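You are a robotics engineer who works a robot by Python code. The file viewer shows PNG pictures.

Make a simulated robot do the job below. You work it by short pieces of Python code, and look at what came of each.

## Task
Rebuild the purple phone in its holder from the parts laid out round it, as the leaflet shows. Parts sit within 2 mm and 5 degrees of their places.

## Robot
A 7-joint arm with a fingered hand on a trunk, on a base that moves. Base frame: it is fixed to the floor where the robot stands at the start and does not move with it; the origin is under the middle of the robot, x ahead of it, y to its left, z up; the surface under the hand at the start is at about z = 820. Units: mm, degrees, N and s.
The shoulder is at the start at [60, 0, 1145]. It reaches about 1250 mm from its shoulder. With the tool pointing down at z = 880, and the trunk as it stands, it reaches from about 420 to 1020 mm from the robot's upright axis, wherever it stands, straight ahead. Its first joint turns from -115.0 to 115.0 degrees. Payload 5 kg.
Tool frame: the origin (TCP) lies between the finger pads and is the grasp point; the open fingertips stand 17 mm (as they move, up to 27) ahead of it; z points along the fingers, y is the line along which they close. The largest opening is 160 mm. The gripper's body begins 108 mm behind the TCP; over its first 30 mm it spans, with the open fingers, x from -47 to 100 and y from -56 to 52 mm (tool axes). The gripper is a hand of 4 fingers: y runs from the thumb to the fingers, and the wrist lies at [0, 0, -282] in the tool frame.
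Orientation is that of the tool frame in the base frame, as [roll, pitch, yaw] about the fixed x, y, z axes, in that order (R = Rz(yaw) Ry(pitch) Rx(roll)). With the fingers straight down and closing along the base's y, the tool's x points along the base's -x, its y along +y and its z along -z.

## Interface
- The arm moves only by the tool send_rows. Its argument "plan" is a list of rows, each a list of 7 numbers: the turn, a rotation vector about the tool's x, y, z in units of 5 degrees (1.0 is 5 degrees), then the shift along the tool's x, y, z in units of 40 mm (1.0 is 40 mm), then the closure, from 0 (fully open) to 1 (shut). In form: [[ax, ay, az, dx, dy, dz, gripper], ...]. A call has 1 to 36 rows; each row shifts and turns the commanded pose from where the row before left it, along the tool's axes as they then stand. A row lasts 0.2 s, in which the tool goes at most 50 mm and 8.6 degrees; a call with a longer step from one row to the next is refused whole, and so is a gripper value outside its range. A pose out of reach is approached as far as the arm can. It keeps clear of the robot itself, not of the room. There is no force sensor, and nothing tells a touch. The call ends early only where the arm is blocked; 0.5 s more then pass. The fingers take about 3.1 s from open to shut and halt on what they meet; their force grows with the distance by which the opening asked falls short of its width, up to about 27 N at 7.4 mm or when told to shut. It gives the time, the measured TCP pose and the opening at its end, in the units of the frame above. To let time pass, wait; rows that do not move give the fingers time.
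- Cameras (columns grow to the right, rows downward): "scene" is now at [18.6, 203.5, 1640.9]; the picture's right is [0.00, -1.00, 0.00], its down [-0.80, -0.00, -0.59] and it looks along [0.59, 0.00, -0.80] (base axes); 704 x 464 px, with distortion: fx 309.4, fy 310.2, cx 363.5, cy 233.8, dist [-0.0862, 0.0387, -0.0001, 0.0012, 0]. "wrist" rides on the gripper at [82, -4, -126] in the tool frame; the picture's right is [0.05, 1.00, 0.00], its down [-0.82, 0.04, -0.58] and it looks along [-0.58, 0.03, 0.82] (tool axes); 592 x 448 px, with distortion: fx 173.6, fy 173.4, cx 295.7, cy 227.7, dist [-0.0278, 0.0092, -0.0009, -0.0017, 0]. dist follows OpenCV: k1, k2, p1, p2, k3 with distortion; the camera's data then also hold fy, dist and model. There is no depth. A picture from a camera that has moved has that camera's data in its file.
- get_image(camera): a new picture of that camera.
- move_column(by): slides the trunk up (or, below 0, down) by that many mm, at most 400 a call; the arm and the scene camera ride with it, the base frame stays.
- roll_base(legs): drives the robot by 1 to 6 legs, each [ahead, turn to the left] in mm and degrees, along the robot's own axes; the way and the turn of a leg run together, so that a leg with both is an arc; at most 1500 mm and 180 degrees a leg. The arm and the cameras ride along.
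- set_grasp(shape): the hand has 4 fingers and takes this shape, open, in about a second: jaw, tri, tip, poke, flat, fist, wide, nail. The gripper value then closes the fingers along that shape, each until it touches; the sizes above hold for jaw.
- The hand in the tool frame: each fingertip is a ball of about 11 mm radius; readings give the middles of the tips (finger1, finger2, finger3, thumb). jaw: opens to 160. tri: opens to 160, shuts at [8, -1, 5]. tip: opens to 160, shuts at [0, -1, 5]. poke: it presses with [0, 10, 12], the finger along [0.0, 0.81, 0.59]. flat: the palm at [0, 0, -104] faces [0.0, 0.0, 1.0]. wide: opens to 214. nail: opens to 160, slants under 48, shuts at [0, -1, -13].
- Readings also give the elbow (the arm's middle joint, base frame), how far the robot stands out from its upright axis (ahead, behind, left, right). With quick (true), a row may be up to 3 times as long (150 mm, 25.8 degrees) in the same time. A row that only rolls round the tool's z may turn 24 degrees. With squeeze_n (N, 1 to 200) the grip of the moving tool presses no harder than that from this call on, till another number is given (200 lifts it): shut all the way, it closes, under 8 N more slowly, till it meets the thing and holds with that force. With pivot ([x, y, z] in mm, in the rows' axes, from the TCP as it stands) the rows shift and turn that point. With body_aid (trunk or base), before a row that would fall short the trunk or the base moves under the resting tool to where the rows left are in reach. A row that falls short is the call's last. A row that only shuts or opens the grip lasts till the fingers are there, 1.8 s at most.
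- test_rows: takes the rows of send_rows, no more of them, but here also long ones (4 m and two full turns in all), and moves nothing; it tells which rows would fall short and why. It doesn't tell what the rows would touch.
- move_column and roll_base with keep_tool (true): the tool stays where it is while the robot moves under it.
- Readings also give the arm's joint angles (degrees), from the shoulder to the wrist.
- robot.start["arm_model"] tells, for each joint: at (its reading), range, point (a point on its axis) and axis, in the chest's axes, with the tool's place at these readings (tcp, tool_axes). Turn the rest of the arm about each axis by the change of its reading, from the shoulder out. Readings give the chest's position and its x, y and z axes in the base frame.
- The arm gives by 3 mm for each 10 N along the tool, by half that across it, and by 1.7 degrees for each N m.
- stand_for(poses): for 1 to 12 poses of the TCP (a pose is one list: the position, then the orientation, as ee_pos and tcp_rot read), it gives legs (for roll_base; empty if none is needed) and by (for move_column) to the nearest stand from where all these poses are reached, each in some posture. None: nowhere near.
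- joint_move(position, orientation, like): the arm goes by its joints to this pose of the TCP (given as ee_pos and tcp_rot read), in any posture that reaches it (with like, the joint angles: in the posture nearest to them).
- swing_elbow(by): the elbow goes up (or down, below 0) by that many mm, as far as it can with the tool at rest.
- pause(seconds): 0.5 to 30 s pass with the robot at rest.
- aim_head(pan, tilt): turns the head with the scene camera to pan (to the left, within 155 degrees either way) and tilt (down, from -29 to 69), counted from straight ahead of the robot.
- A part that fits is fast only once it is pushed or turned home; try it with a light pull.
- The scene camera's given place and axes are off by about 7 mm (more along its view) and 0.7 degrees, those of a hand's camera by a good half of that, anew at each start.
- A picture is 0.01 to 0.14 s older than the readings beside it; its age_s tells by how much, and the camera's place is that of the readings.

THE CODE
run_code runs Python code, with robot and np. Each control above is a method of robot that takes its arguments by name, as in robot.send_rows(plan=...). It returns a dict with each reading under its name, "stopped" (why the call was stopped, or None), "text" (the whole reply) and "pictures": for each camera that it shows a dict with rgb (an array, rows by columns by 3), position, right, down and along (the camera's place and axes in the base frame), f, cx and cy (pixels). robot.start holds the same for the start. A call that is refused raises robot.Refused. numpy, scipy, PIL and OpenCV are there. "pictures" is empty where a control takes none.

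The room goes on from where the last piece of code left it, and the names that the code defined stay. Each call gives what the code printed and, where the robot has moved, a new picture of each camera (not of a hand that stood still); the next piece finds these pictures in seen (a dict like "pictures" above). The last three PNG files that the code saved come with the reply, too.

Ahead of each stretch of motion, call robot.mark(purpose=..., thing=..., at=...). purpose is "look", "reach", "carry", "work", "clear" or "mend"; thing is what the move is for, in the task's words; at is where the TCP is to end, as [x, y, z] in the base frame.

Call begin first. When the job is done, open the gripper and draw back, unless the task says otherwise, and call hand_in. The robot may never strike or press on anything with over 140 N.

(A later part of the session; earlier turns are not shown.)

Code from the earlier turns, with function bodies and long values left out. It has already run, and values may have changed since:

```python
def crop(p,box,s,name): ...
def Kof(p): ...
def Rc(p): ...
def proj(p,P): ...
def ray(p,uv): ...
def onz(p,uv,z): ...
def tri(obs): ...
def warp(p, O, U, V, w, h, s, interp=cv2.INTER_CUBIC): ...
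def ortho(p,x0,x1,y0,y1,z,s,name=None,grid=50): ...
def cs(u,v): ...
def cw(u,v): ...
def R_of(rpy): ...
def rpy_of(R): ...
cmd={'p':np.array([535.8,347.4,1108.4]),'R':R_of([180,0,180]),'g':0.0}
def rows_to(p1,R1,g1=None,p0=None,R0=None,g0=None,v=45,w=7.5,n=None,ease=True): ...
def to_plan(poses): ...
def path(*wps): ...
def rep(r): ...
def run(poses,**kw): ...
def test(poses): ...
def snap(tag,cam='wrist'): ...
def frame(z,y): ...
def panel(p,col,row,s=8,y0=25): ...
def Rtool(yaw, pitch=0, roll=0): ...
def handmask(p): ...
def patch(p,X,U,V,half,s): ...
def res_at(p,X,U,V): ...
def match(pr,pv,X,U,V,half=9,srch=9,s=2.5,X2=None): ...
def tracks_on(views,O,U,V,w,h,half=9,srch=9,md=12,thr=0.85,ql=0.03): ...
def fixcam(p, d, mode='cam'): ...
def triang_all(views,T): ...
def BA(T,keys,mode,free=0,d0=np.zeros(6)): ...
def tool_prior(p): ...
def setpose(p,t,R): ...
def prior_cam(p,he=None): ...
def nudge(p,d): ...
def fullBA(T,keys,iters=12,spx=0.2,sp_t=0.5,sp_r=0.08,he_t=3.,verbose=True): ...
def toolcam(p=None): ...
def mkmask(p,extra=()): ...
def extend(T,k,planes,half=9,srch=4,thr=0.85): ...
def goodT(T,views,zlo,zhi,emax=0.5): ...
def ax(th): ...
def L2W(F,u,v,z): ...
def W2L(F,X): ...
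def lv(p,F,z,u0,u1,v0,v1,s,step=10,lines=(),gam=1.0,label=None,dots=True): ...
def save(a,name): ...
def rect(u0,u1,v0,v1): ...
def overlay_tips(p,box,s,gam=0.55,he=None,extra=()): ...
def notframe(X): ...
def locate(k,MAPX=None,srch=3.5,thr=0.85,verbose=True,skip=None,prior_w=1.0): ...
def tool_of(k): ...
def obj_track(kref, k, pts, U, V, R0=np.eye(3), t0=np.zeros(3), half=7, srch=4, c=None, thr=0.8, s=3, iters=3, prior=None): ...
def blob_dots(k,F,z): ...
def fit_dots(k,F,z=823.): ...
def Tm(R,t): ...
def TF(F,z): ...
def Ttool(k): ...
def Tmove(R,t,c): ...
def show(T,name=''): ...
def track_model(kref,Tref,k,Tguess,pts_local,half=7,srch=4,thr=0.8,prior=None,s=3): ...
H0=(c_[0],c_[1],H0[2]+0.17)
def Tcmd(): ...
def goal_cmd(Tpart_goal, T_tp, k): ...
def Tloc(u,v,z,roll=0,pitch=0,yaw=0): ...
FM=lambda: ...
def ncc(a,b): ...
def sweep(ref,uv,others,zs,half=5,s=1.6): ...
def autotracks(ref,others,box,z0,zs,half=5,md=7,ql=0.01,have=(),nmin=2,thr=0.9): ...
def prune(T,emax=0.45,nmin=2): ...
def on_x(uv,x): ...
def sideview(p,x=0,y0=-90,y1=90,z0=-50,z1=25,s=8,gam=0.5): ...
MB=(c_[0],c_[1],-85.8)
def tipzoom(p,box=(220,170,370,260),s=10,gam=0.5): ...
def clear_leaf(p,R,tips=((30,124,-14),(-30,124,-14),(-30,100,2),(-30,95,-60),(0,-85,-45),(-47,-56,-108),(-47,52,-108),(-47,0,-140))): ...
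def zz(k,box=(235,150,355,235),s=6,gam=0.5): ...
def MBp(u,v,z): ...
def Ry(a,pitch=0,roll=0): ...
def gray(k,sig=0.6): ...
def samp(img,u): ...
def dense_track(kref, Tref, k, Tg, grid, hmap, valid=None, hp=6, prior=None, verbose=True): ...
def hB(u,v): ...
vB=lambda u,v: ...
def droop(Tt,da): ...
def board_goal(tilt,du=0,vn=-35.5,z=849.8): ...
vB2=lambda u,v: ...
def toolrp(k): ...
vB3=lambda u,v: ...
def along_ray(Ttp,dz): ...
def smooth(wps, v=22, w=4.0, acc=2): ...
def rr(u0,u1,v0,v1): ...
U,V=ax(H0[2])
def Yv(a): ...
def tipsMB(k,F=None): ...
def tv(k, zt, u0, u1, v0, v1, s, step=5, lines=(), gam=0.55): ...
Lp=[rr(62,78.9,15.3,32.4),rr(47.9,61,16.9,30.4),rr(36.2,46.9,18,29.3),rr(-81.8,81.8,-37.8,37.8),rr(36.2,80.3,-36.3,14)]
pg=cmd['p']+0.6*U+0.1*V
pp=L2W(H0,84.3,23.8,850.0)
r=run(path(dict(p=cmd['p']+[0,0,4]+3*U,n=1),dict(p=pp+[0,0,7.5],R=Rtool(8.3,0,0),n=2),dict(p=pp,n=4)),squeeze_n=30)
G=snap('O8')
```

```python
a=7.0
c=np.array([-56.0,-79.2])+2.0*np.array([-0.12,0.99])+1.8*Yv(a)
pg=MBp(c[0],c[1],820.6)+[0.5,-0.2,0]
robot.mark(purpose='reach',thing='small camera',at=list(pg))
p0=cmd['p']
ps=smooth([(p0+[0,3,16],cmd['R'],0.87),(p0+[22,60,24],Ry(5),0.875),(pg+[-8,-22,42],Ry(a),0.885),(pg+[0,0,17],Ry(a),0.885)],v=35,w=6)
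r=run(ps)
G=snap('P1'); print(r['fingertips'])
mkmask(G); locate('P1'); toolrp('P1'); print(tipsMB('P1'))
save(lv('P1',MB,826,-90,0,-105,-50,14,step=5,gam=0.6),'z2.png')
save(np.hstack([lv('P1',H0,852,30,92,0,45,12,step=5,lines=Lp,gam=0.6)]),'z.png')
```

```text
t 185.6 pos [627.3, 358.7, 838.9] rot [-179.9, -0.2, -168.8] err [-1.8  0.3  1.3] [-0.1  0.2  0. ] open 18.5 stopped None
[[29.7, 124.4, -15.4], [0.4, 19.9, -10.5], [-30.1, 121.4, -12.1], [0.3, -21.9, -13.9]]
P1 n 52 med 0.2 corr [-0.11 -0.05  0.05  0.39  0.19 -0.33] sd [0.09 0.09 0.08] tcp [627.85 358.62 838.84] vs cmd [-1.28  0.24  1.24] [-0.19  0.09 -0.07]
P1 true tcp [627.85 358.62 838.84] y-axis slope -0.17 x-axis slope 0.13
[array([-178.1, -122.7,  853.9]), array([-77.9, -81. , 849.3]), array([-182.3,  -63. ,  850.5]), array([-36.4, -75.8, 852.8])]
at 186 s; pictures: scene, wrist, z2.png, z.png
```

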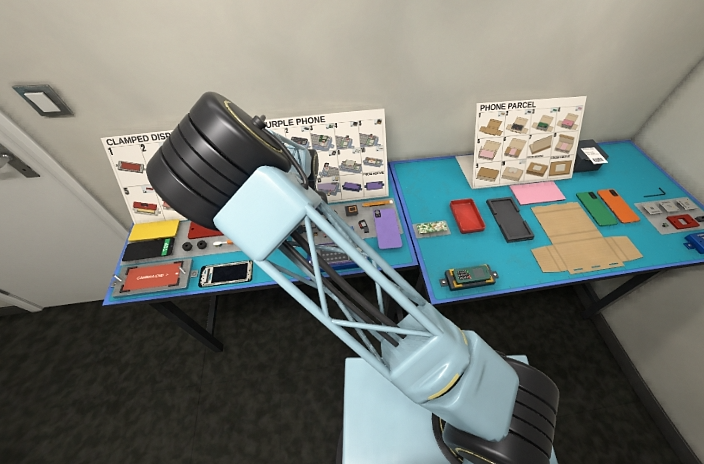

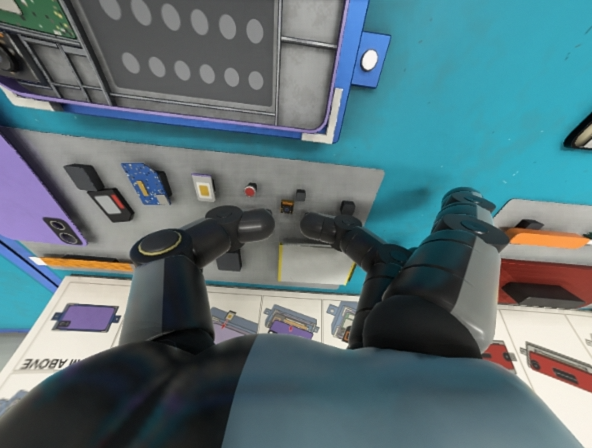

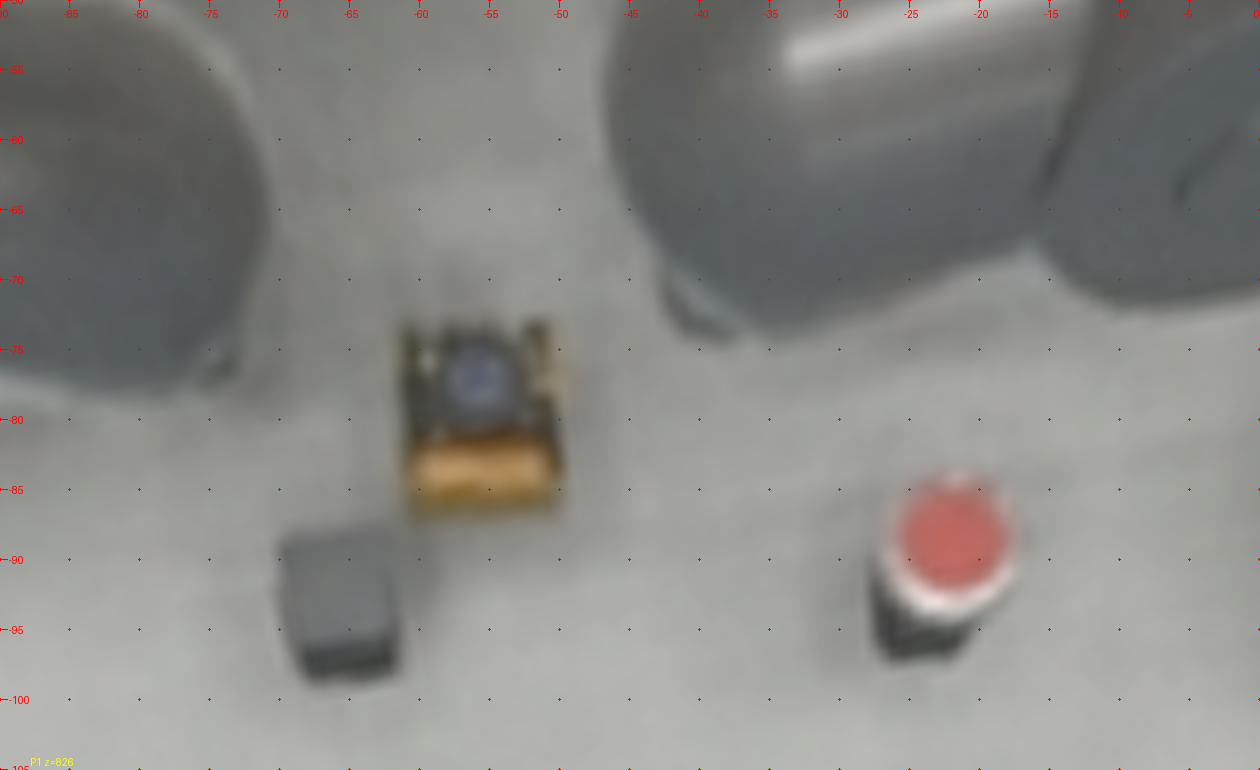

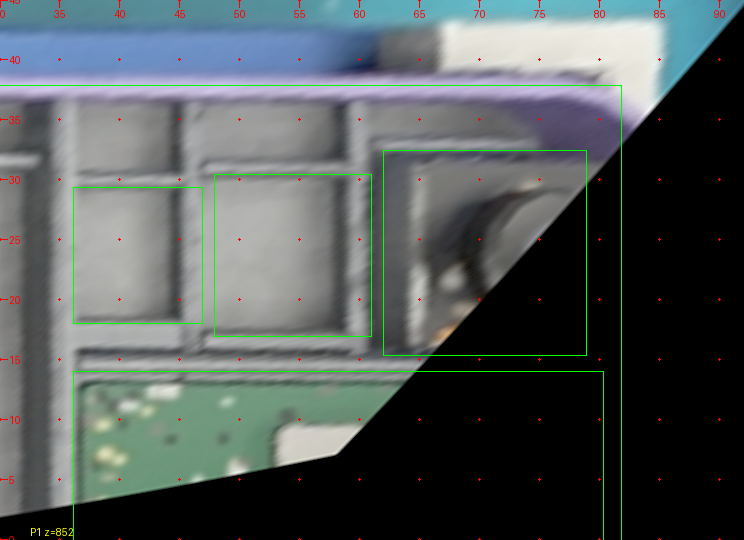

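```python
Um,Vm=ax(MB[2])
pg=cmd['p']+1.0*Um+0.8*Vm; pg[2]=820.5
r=run(path(dict(p=pg+[0,0,5],n=2),dict(p=pg,n=2)),squeeze_n=4)
r=run([(pg,cmd['R'],1.0)],squeeze_n=4)
G=snap('P2'); print(r['fingertips'])
mkmask(G); locate('P2'); toolrp('P2')
save(zz('P2',(235,170,345,250),11),'z.png')
```

```text
t 186.7 pos [630.4, 356.3, 822.3] rot [-180.0, -0.1, -168.8] err [ 0.4 -1.1  1.8] [-0.   0.1 -0. ] open 18.5 stopped None
t 188.0 pos [630.2, 356.5, 822.7] rot [-180.0, 0.2, -168.9] err [ 0.2 -0.9  2.2] [ 0.  -0.2 -0.1] open 5.5 stopped None
[[30.6, 117.1, -9.2], [0.3, 11.3, -12.0], [-30.4, 117.4, -6.8], [0.1, -16.3, -13.5]]
P2 n 40 med 0.19 corr [-0.01  0.06  0.02  0.36  0.93 -0.91] sd [0.08 0.09 0.07] tcp [629.63 357.52 822.08] vs cmd [-0.38  0.08  1.58] [-0.02 -0.06 -0.05]
P2 true tcp [629.63 357.52 822.08] y-axis slope -0.03 x-axis slope -0.06
at 188 s; pictures: scene, wrist, z.png
```

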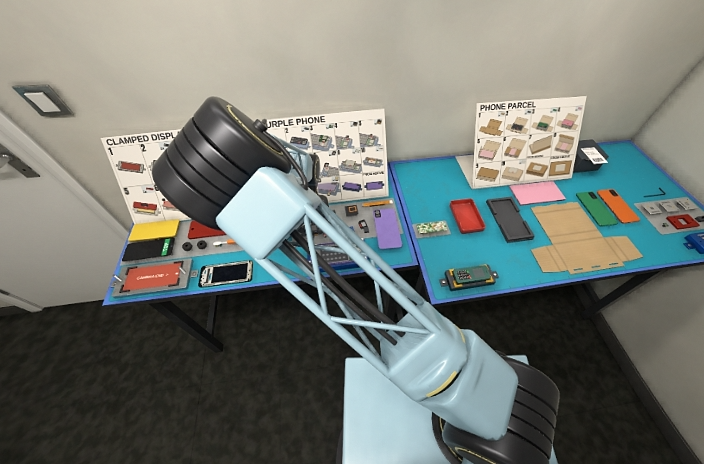

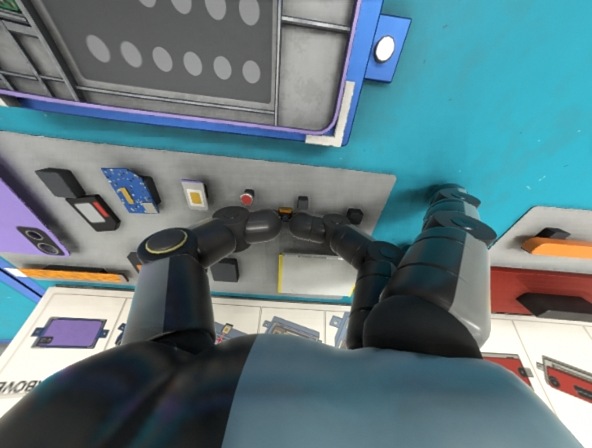

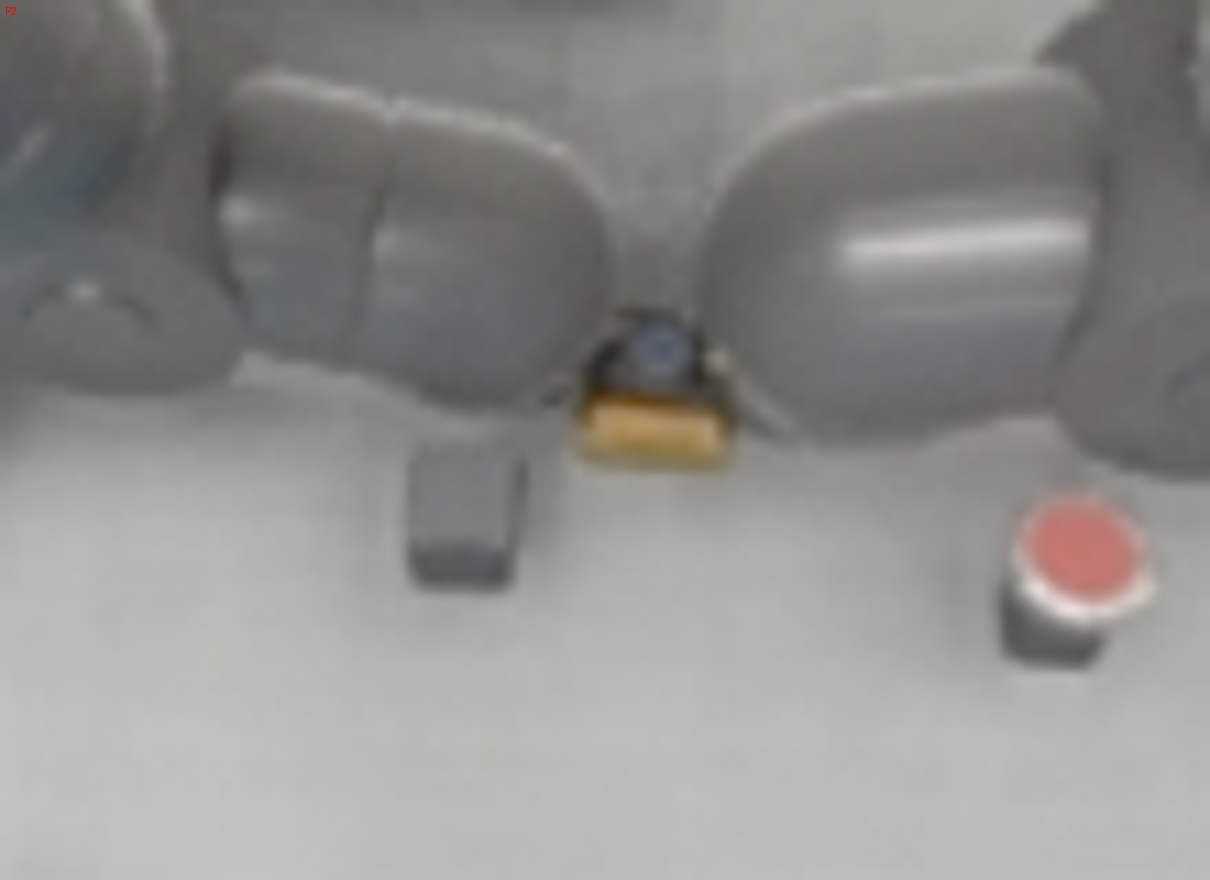

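```python
pc=L2W(H0,54.45-2.5,23.7+2.2,854.5)
robot.mark(purpose='carry',thing='small camera',at=list(pc))
p0=cmd['p']
ps=[(np.r_[p0[:2],z],cmd['R'],1.0) for z in(822.5,826,832)]
run_first=ps
cmd_save=dict(cmd); cmd['p']=ps[-1][0]
ps2=smooth([(p0+[-2,-4,40],Ry(7),1.0),(p0+[-18,-40,62],Ry(6),1.0),(pc+[8,25,28],Rtool(8.3),1.0),(pc+[0,0,17],Rtool(8.3),1.0)],v=24,acc=1)
cmd.update(cmd_save)
r=run(ps+ps2)
if r['opening']>3:
    r=run(path(dict(p=pc+[0,0,4],n=3)),squeeze_n=2)
G=snap('P3'); print(r['fingertips'])
mkmask(G); locate('P3'); toolrp('P3'); print(W2L(H0,tool_of('P3')[0]))
Lp=[rr(62.3,78.9,15.3,32.4),rr(48,60.9,16.9,30.5),rr(36.3,46.6,18,29.4),rr(-81.8,81.8,-37.8,37.8),rr(36.2,80.3,-36.3,14)]
save(np.hstack([tv('P2',-3.9,-15,20,-20,15,14),tv('P3',-3.9,-15,20,-20,15,14),lv('P3',H0,851,37,72,5,40,14,step=5,lines=Lp,gam=0.6)]),'z.png')
```

```text
t 190.9 pos [565.6, 230.7, 872.4] rot [179.9, 0.0, -171.4] err [-1.5  0.1  0.9] [0.1 0.  0.3] open 4.0 stopped None
t 192.2 pos [567.3, 228.5, 857.7] rot [-180.0, -0.1, -171.5] err [ 0.2 -2.1 -0.8] [-0.   0.1  0.2] open 3.9 stopped None
[[30.6, 114.9, -7.2], [-0.2, 10.5, -11.4], [-29.8, 114.9, -6.3], [0.1, -16.3, -13.5]]
P3 n 28 med 0.29 corr [ 0.    0.02 -0.08  0.17  1.03  0.42] sd [0.24 0.17 0.14] tcp [567.17 230.4  859.73] vs cmd [ 0.04 -0.15  1.23] [0.01 0.12 0.09]
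P3 true tcp [567.17 230.4  859.73] y-axis slope 0.02 x-axis slope 0.12
[ 52.10293124  25.91920023 859.72646437]
at 192 s; pictures: scene, wrist, z.png
```

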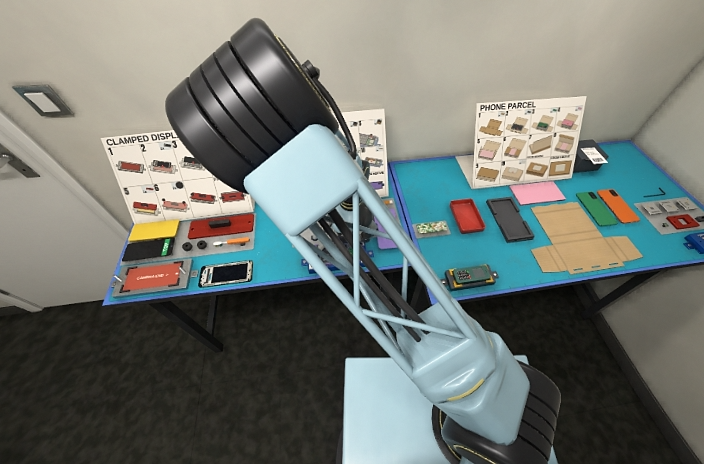

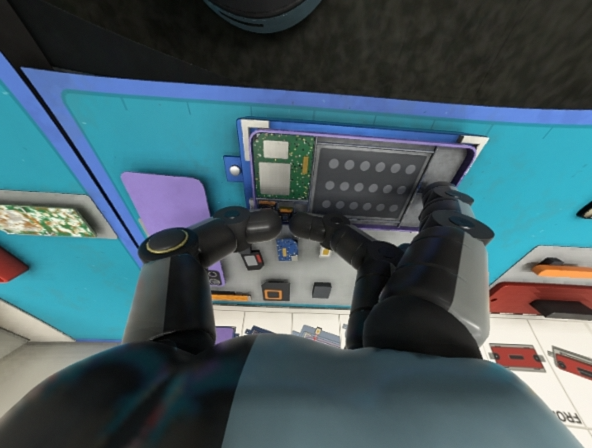

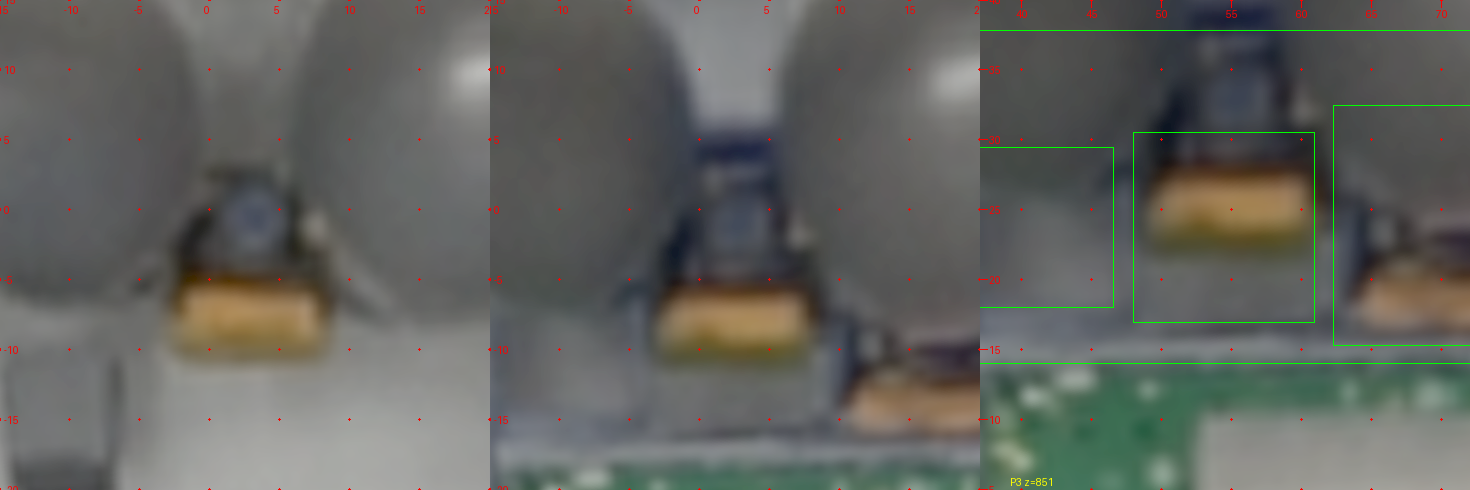

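```python
pg=cmd['p']-0.2*U+0.85*V; pg[2]=853.0
r=run(path(dict(p=pg,n=3)),squeeze_n=1.6)
G=snap('P4'); print(r['fingertips'])
mkmask(G); locate('P4'); toolrp('P4'); print(W2L(H0,tool_of('P4')[0]))
save(np.hstack([tv('P4',-3.9,-15,20,-20,15,18),lv('P4',H0,851,37,72,5,40,18,step=5,lines=Lp,gam=0.6)]),'z.png')
```

```text
t 193.2 pos [567.1, 230.3, 855.0] rot [-180.0, 0.0, -171.4] err [-0.8 -0.6  2. ] [-0.  -0.   0.3] open 3.3 stopped None
[[30.7, 117.2, -8.1], [-0.2, 10.5, -11.4], [-29.7, 115.3, -6.6], [-0.1, -16.8, -13.9]]
P4 n 25 med 0.21 corr [ 0.1  -0.16  0.03 -0.21  0.07 -1.26] sd [0.26 0.19 0.17] tcp [567.6  230.43 854.53] vs cmd [-0.34 -0.44  1.53] [ 0.05 -0.14  0.33]
P4 true tcp [567.6  230.43 854.53] y-axis slope 0.03 x-axis slope -0.14
[ 52.13899052  26.35077749 854.52580718]
at 193 s; pictures: scene, wrist, z.png
```

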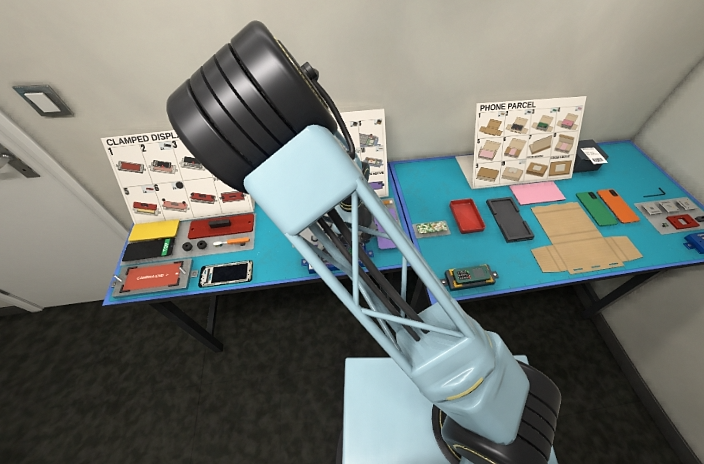

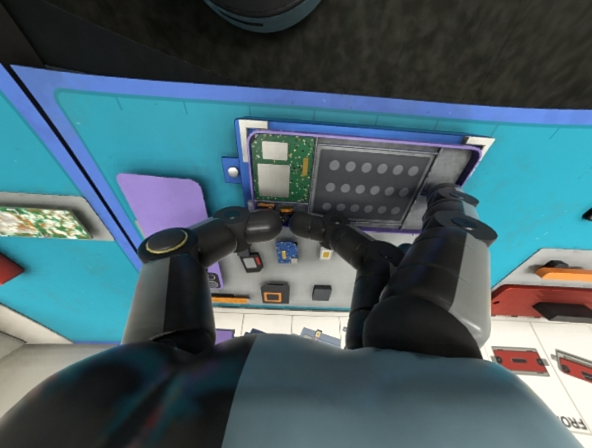

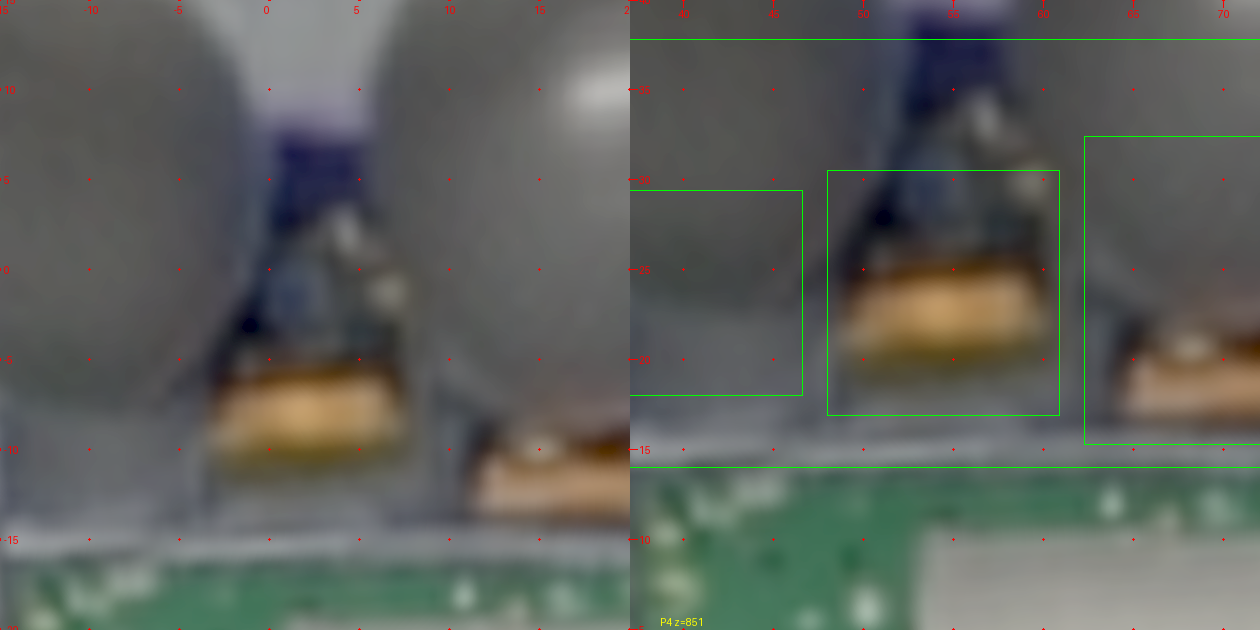

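```python
robot.mark(purpose='clear',thing='small camera',at=list(cmd['p']))
pg=cmd['p']-0.3*U+0.2*V+[0,0,0.6]
r=run([(pg,cmd['R'],g) for g in(0.96,0.93,0.90)],squeeze_n=4)
G=snap('P5'); print(r['fingertips'])
mkmask(G); locate('P5'); toolrp('P5'); print(W2L(H0,tool_of('P5')[0]))
save(np.hstack([lv('P5',H0,z,37,82,5,40,15,step=5,lines=Lp,gam=0.6) for z in(851,853)]),'z.png')
```

```text
t 195.1 pos [566.7, 231.4, 854.5] rot [-180.0, 0.0, -171.5] err [-1.4  0.2  0.9] [-0.  -0.   0.2] open 17.3 stopped None
[[29.7, 123.7, -13.5], [0.2, 18.9, -11.8], [-29.6, 123.1, -14.1], [-0.7, -21.9, -14.8]]
P5 n 26 med 0.3 corr [ 0.01 -0.01 -0.11  0.82  0.1   0.73] sd [0.27 0.17 0.16] tcp [567.21 231.35 855.5 ] vs cmd [-0.88  0.15  1.9 ] [0.   0.1  0.08]
P5 true tcp [567.21 231.35 855.5 ] y-axis slope 0.02 x-axis slope 0.10
[ 51.1772971   26.09728433 855.49665342]
at 195 s; pictures: scene, wrist, z.png
```

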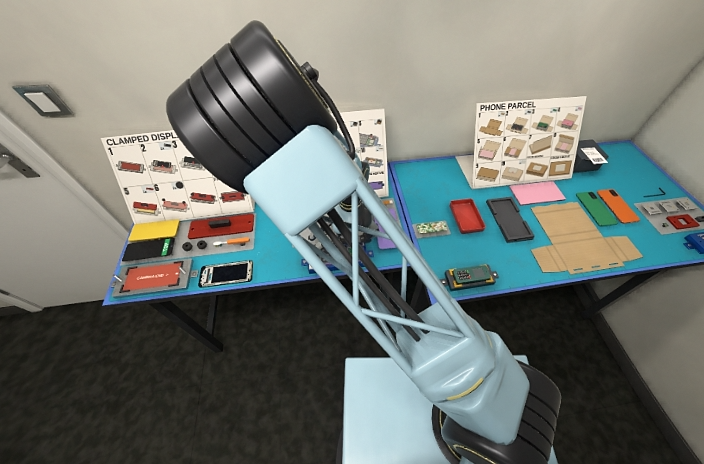

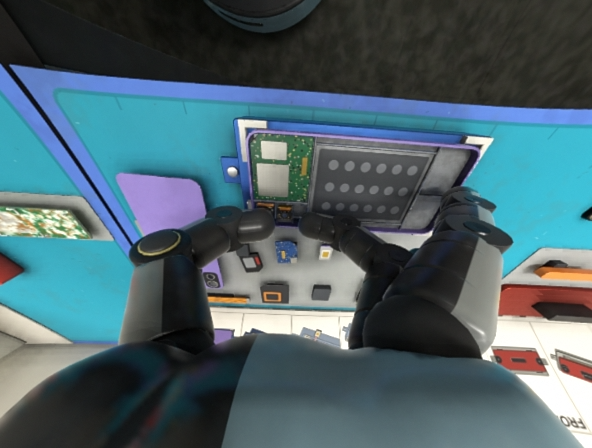

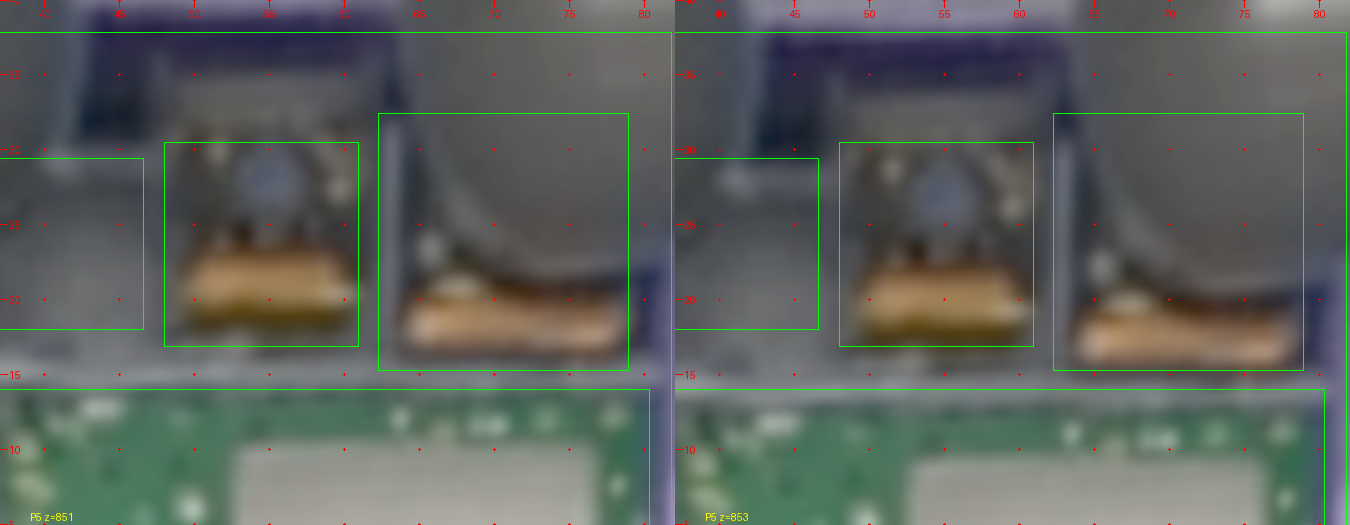

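```python
pp=L2W(H0,70.0,24.0,850.0)
robot.mark(purpose='work',thing='small camera',at=list(pp))
r=run(path(dict(p=cmd['p']+[0,0,4.5]+4*U,g=0.86,n=1),dict(p=pp+[0,0,7.5],g=0.85,n=2),dict(p=pp,n=4)),squeeze_n=30)
G=snap('P6'); print(r['fingertips'])
mkmask(G); locate('P6'); toolrp('P6'); print(W2L(H0,tool_of('P6')[0]))
save(np.hstack([lv(k,H0,853,37,82,5,40,15,step=5,lines=Lp,gam=0.6) for k in('P5','P6')]),'z.png')
save(np.hstack([lv(k,MB,832.5,-40,-8,-108,-76,14,step=5,gam=0.7) for k in('N1','P1','P2')]),'z2.png')
save(np.hstack([lv(k,MB,831.2,0,32,-108,-70,14,step=5,gam=0.7) for k in('N1','P1','P2')]),'z3.png')
```

```text
t 197.2 pos [567.7, 213.1, 853.6] rot [179.8, 0.0, -171.4] err [-0.2  0.7  3.6] [0.2 0.  0.3] open 25.4 stopped None
[[29.7, 125.1, -14.9], [0.3, 22.5, -14.2], [-29.2, 123.6, -14.4], [0.1, -24.7, -13.9]]
P6 n 30 med 0.31 corr [ 0.07  0.1  -0.09  0.31  0.27 -0.14] sd [0.29 0.16 0.17] tcp [567.38 212.89 853.55] vs cmd [-0.5   0.47  3.55] [0.21 0.11 0.2 ]
P6 true tcp [567.38 212.89 853.55] y-axis slope 0.22 x-axis slope 0.08
[ 69.46350792  23.57654282 853.54693465]
at 197 s; pictures: scene, wrist, z.png, z2.png, z3.png
```

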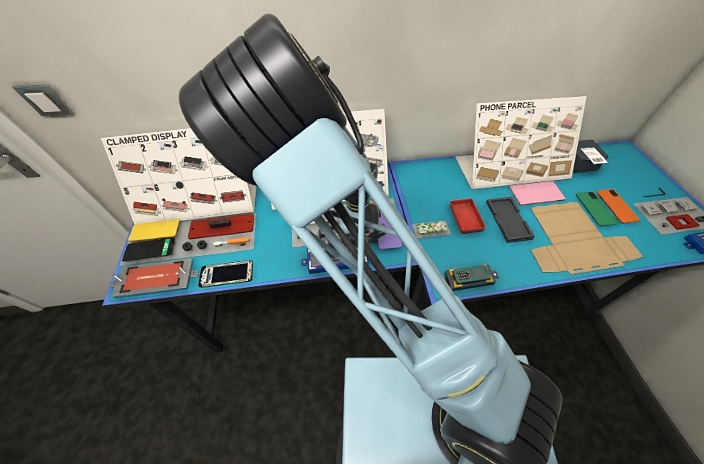

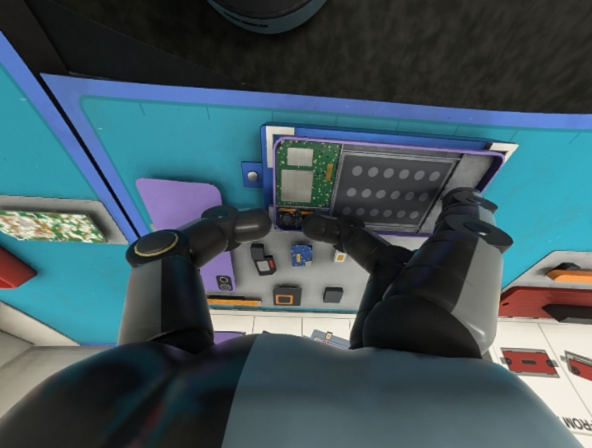

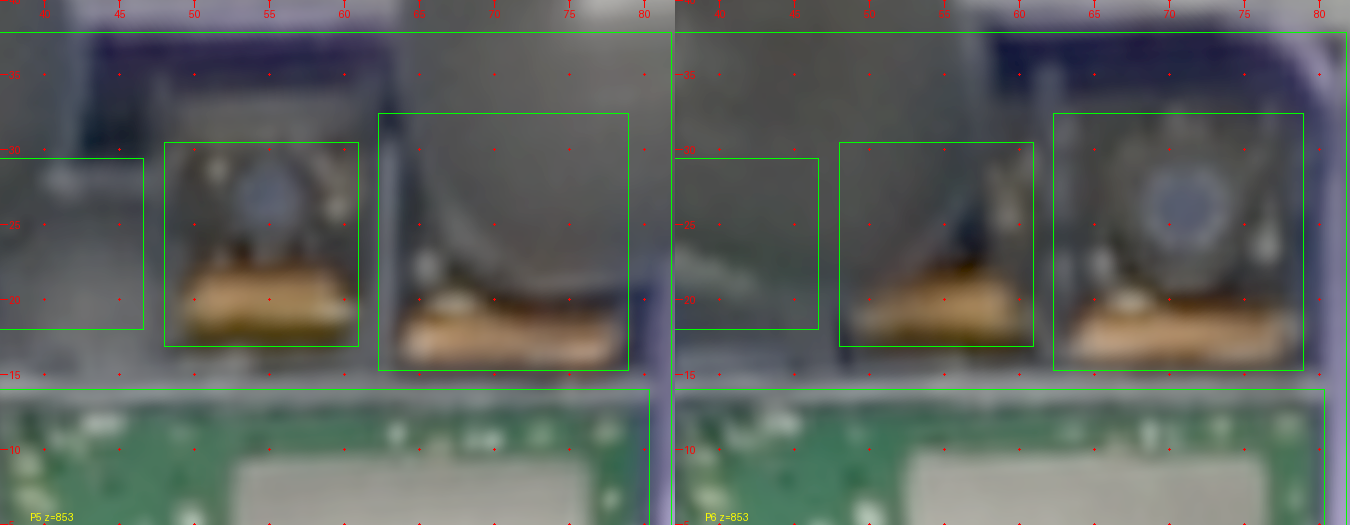

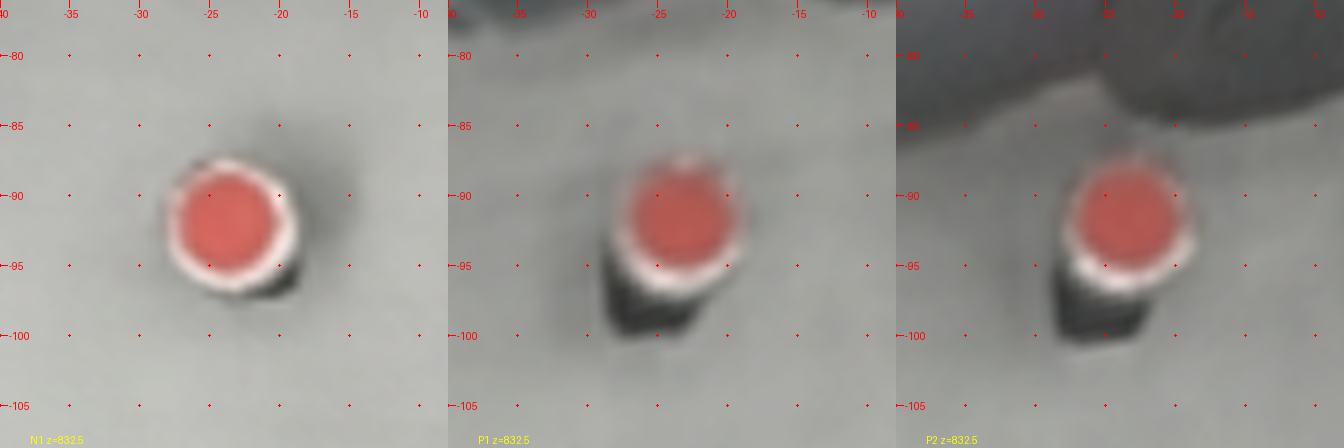

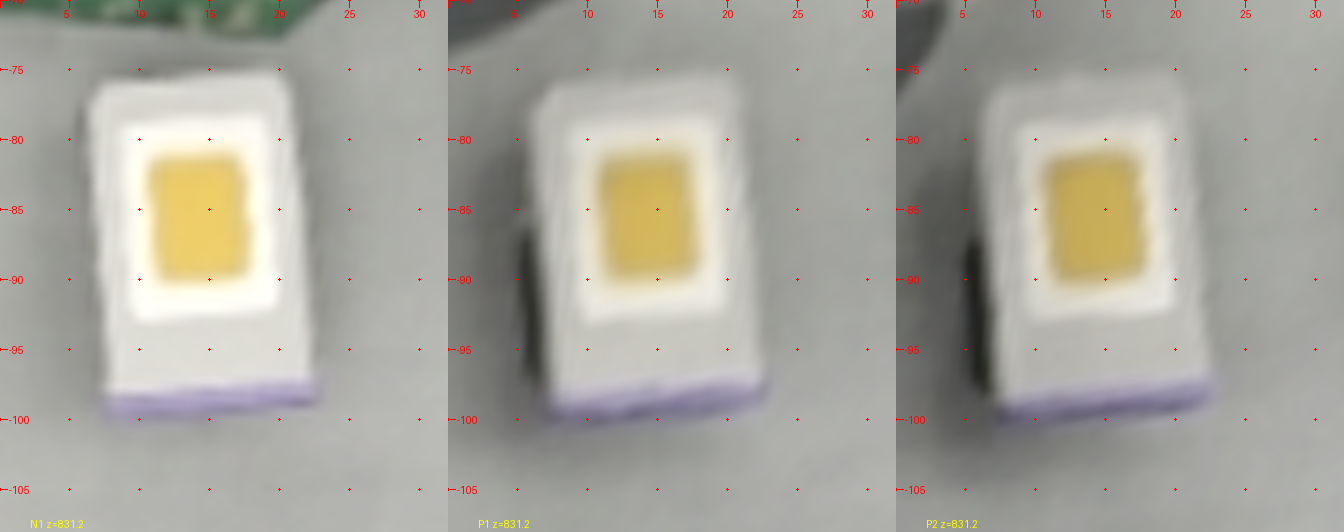

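```python
a=4.1
c=np.array([-23.5,-91.9])+2.4*Yv(a)
pg=MBp(c[0],c[1],829.9)+[0.6,-0.1,0]
robot.mark(purpose='reach',thing='red motor',at=list(pg))
p0=cmd['p']
ps=smooth([(p0+[0,3,16],cmd['R'],0.86),(p0+[20,50,22],Ry(a),0.88),(pg+[-5,-14,36],Ry(a),0.90),(pg+[0,0,8],Ry(a),0.90)],v=35,w=6)
r=run(ps)
G=snap('Q1'); print(r['fingertips'])
mkmask(G); locate('Q1'); toolrp('Q1'); print(tipsMB('Q1'))
zt=tool_of('Q1')[0][2]-832.8
save(np.hstack([tv('Q1',zt,-20,25,-20,15,16),tv('Q1',0,-20,25,-20,15,16)]),'z2.png')
save(np.hstack([lv('Q1',H0,z,30,92,0,45,11,step=5,lines=Lp,gam=0.6) for z in(851,853.3)]),'z.png')
```

```text
t 199.0 pos [616.7, 324.9, 838.3] rot [-179.9, -0.3, -171.5] err [-0.3 -0.5  0.4] [-0.1  0.3  0.2] open 15.8 stopped None
[[29.7, 125.1, -14.9], [0.0, 19.5, -10.5], [-30.4, 125.1, -15.3], [0.3, -21.2, -14.6]]
Q1 n 26 med 0.36 corr [-0.04 -0.   -0.06 -0.41  0.44  0.17] sd [0.11 0.09 0.09] tcp [615.96 325.83 839.25] vs cmd [-1.04  0.46  1.35] [-0.19  0.25  0.14]
Q1 true tcp [615.96 325.83 839.25] y-axis slope -0.16 x-axis slope 0.27
[array([-148.9, -131.3,  853.9]), array([-45.8, -93.9, 849.7]), array([-153.3,  -71.3,  854.1]), array([ -5.2, -91.1, 853.9])]
at 199 s; pictures: scene, wrist, z2.png, z.png
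```

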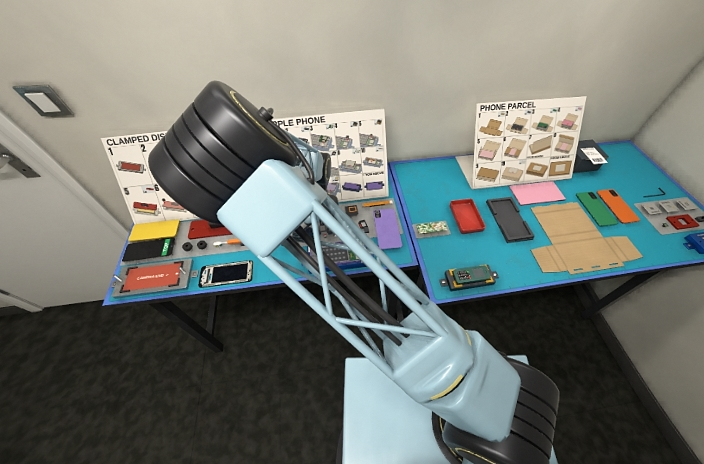

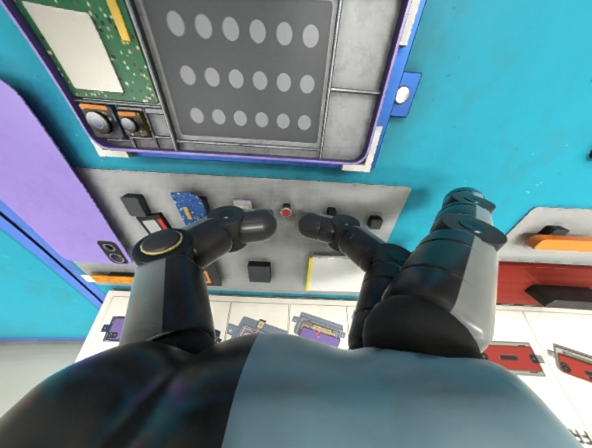

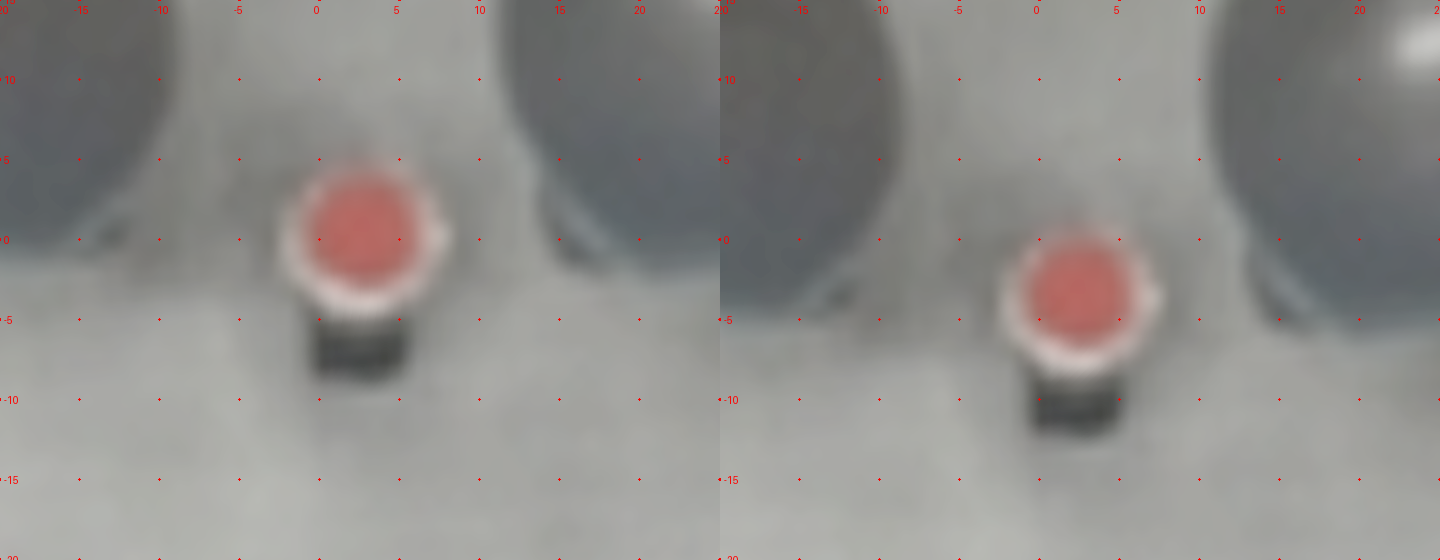

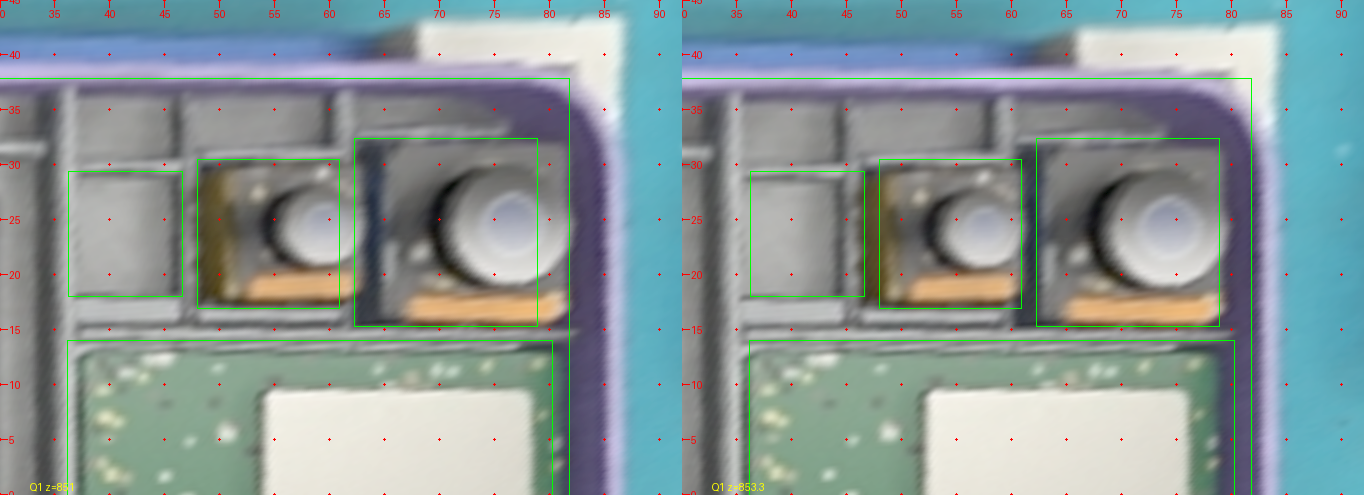

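```python
pg=cmd['p']+1.1*U+0.5*V; pg[2]=829.7
r=run(path(dict(p=pg,n=3)),squeeze_n=3)
G=snap('Q2'); mkmask(G); locate('Q2'); zt=tool_of('Q2')[0][2]-832.8; print(r['fingertips'])
save(np.hstack([tv('Q2',zt,-20,25,-20,15,16),tv('Q2',0.8,-20,25,-20,15,16)]),'z2.png')
```

```text
t 200.2 pos [618.2, 323.2, 830.6] rot [-179.9, -0.2, -171.5] err [ 0.5 -1.1  0.9] [-0.1  0.2  0.2] open 15.8 stopped None
Q2 n 24 med 0.47 corr [ 0.01 -0.05 -0.07 -0.61  0.8  -0.3 ] sd [0.11 0.08 0.1 ] tcp [617.28 324.08 831.34] vs cmd [-0.37 -0.27  1.64] [-0.08  0.1   0.14]
[[29.7, 125.1, -14.9], [0.0, 19.5, -10.5], [-30.4, 125.1, -15.3], [0.3, -21.2, -14.6]]
at 200 s; pictures: scene, wrist, z2.png
```

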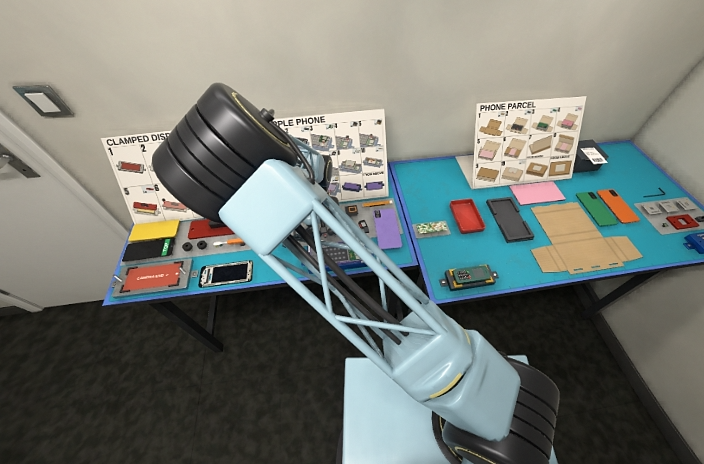

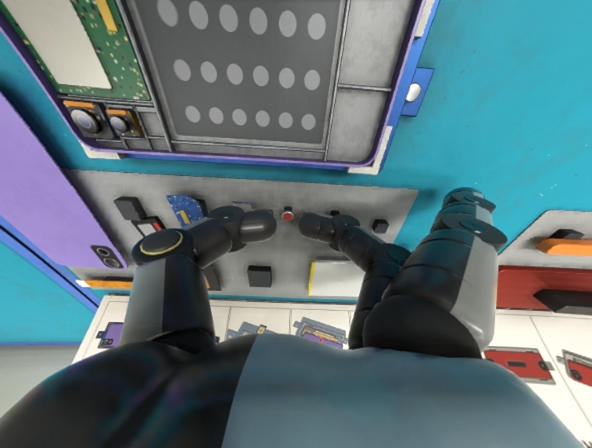

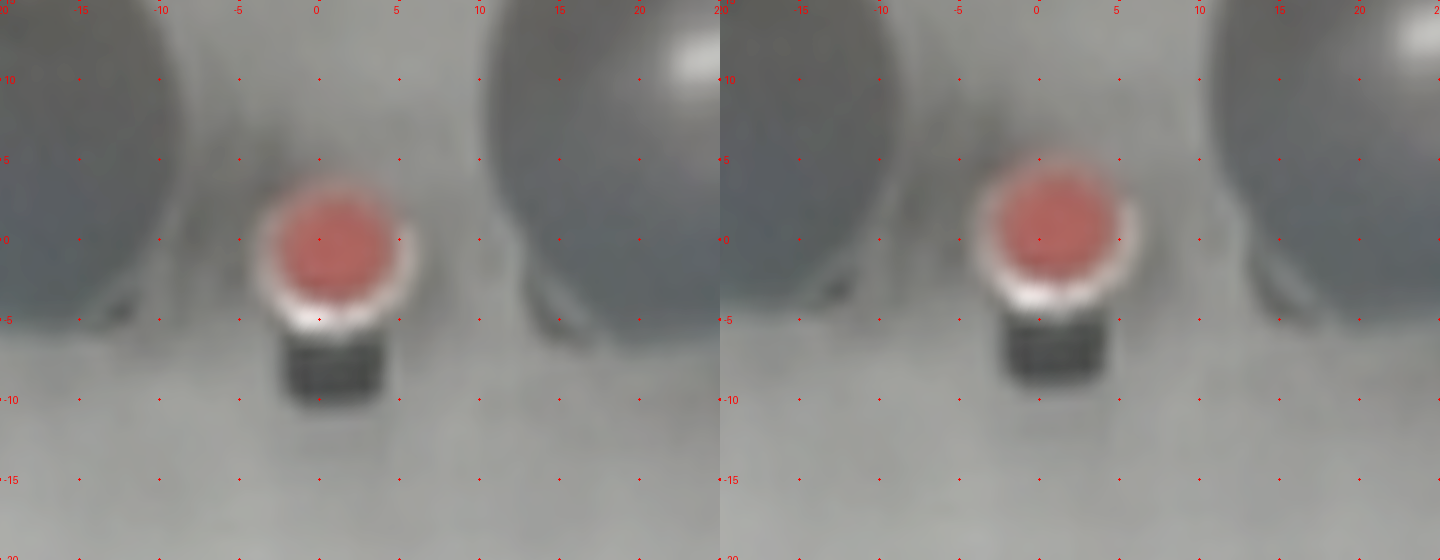

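```python
pg=cmd['p']-0.45*V
r=run([(pg,cmd['R'],0.92),(pg,cmd['R'],1.0)],squeeze_n=3)
G=snap('Q3'); print(r['fingertips'])
save(np.hstack([tv('Q3',zt,-20,25,-20,15,16),tv('Q3',0.8,-20,25,-20,15,16)]),'z2.png')
```

```text
t 201.7 pos [616.6, 323.5, 830.4] rot [-180.0, -0.2, -171.4] err [-0.6 -0.8  0.7] [-0.   0.2  0.3] open 2.0 stopped None
[[29.7, 118.2, -9.1], [0.4, 10.7, -12.3], [-29.7, 118.9, -10.1], [-0.6, -16.0, -13.9]]
at 202 s; pictures: scene, wrist, z2.png
```

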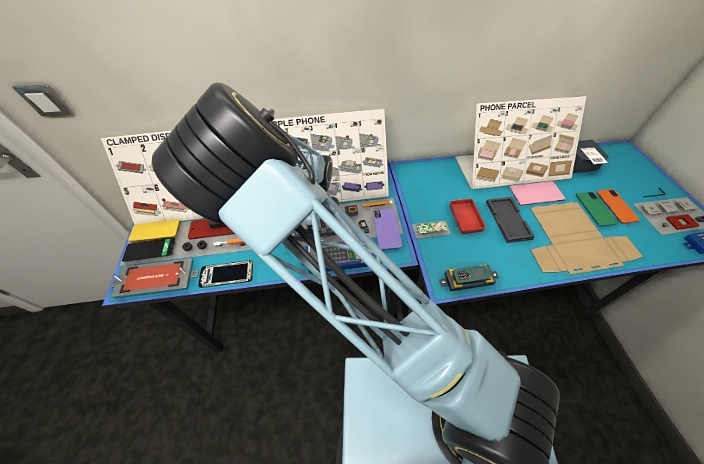

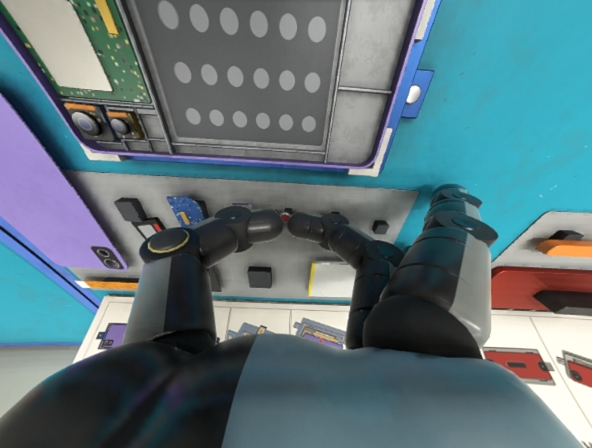

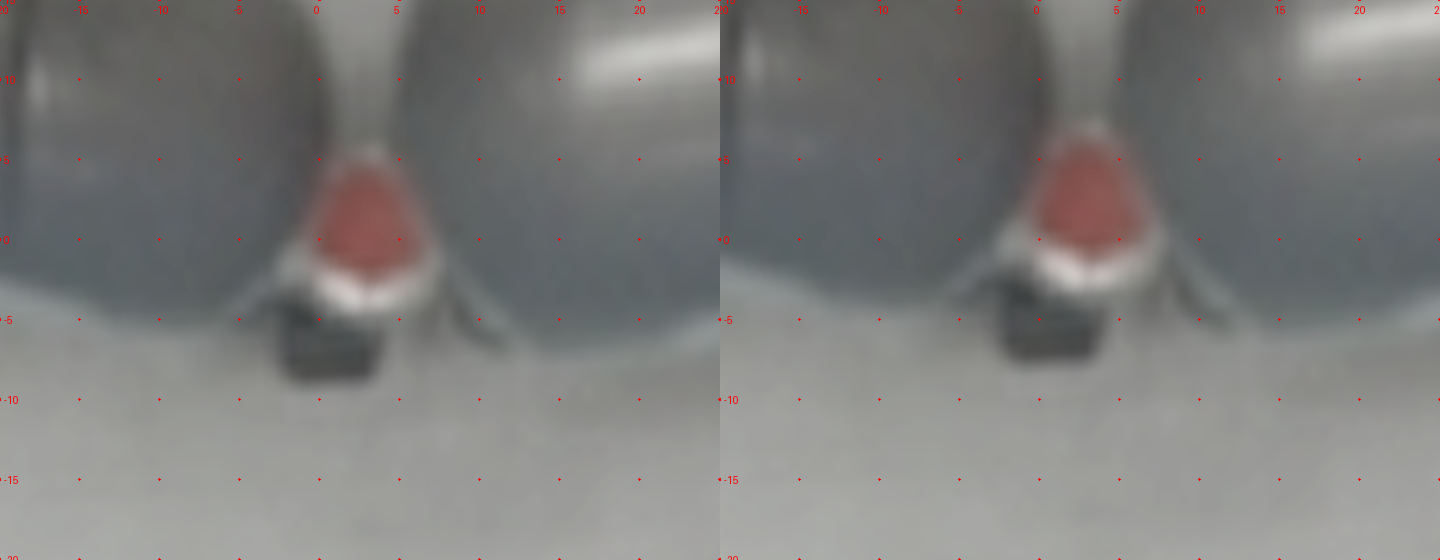

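```python
p0=cmd['p'].copy()
robot.mark(purpose='carry',thing='red motor',at=list(L2W(H0,38.6,22.8,854)))
r=run([(p0+[0,0,z],cmd['R'],1.0) for z in(1.5,5,8)])
G=snap('Q4'); print(r['fingertips'])
save(np.hstack([tv('Q3',zt,-20,25,-20,15,16),tv('Q4',zt,-20,25,-20,15,16)]),'z2.png')
```

```text
t 203.0 pos [617.0, 324.3, 838.6] rot [-180.0, -0.2, -171.4] err [-0.2  0.   0.9] [-0.   0.2  0.3] open 1.1 stopped None
[[30.3, 109.8, -3.8], [0.3, 10.4, -11.3], [-29.7, 115.5, -5.9], [0.0, -14.7, -13.9]]
at 203 s; pictures: scene, wrist, z2.png
```

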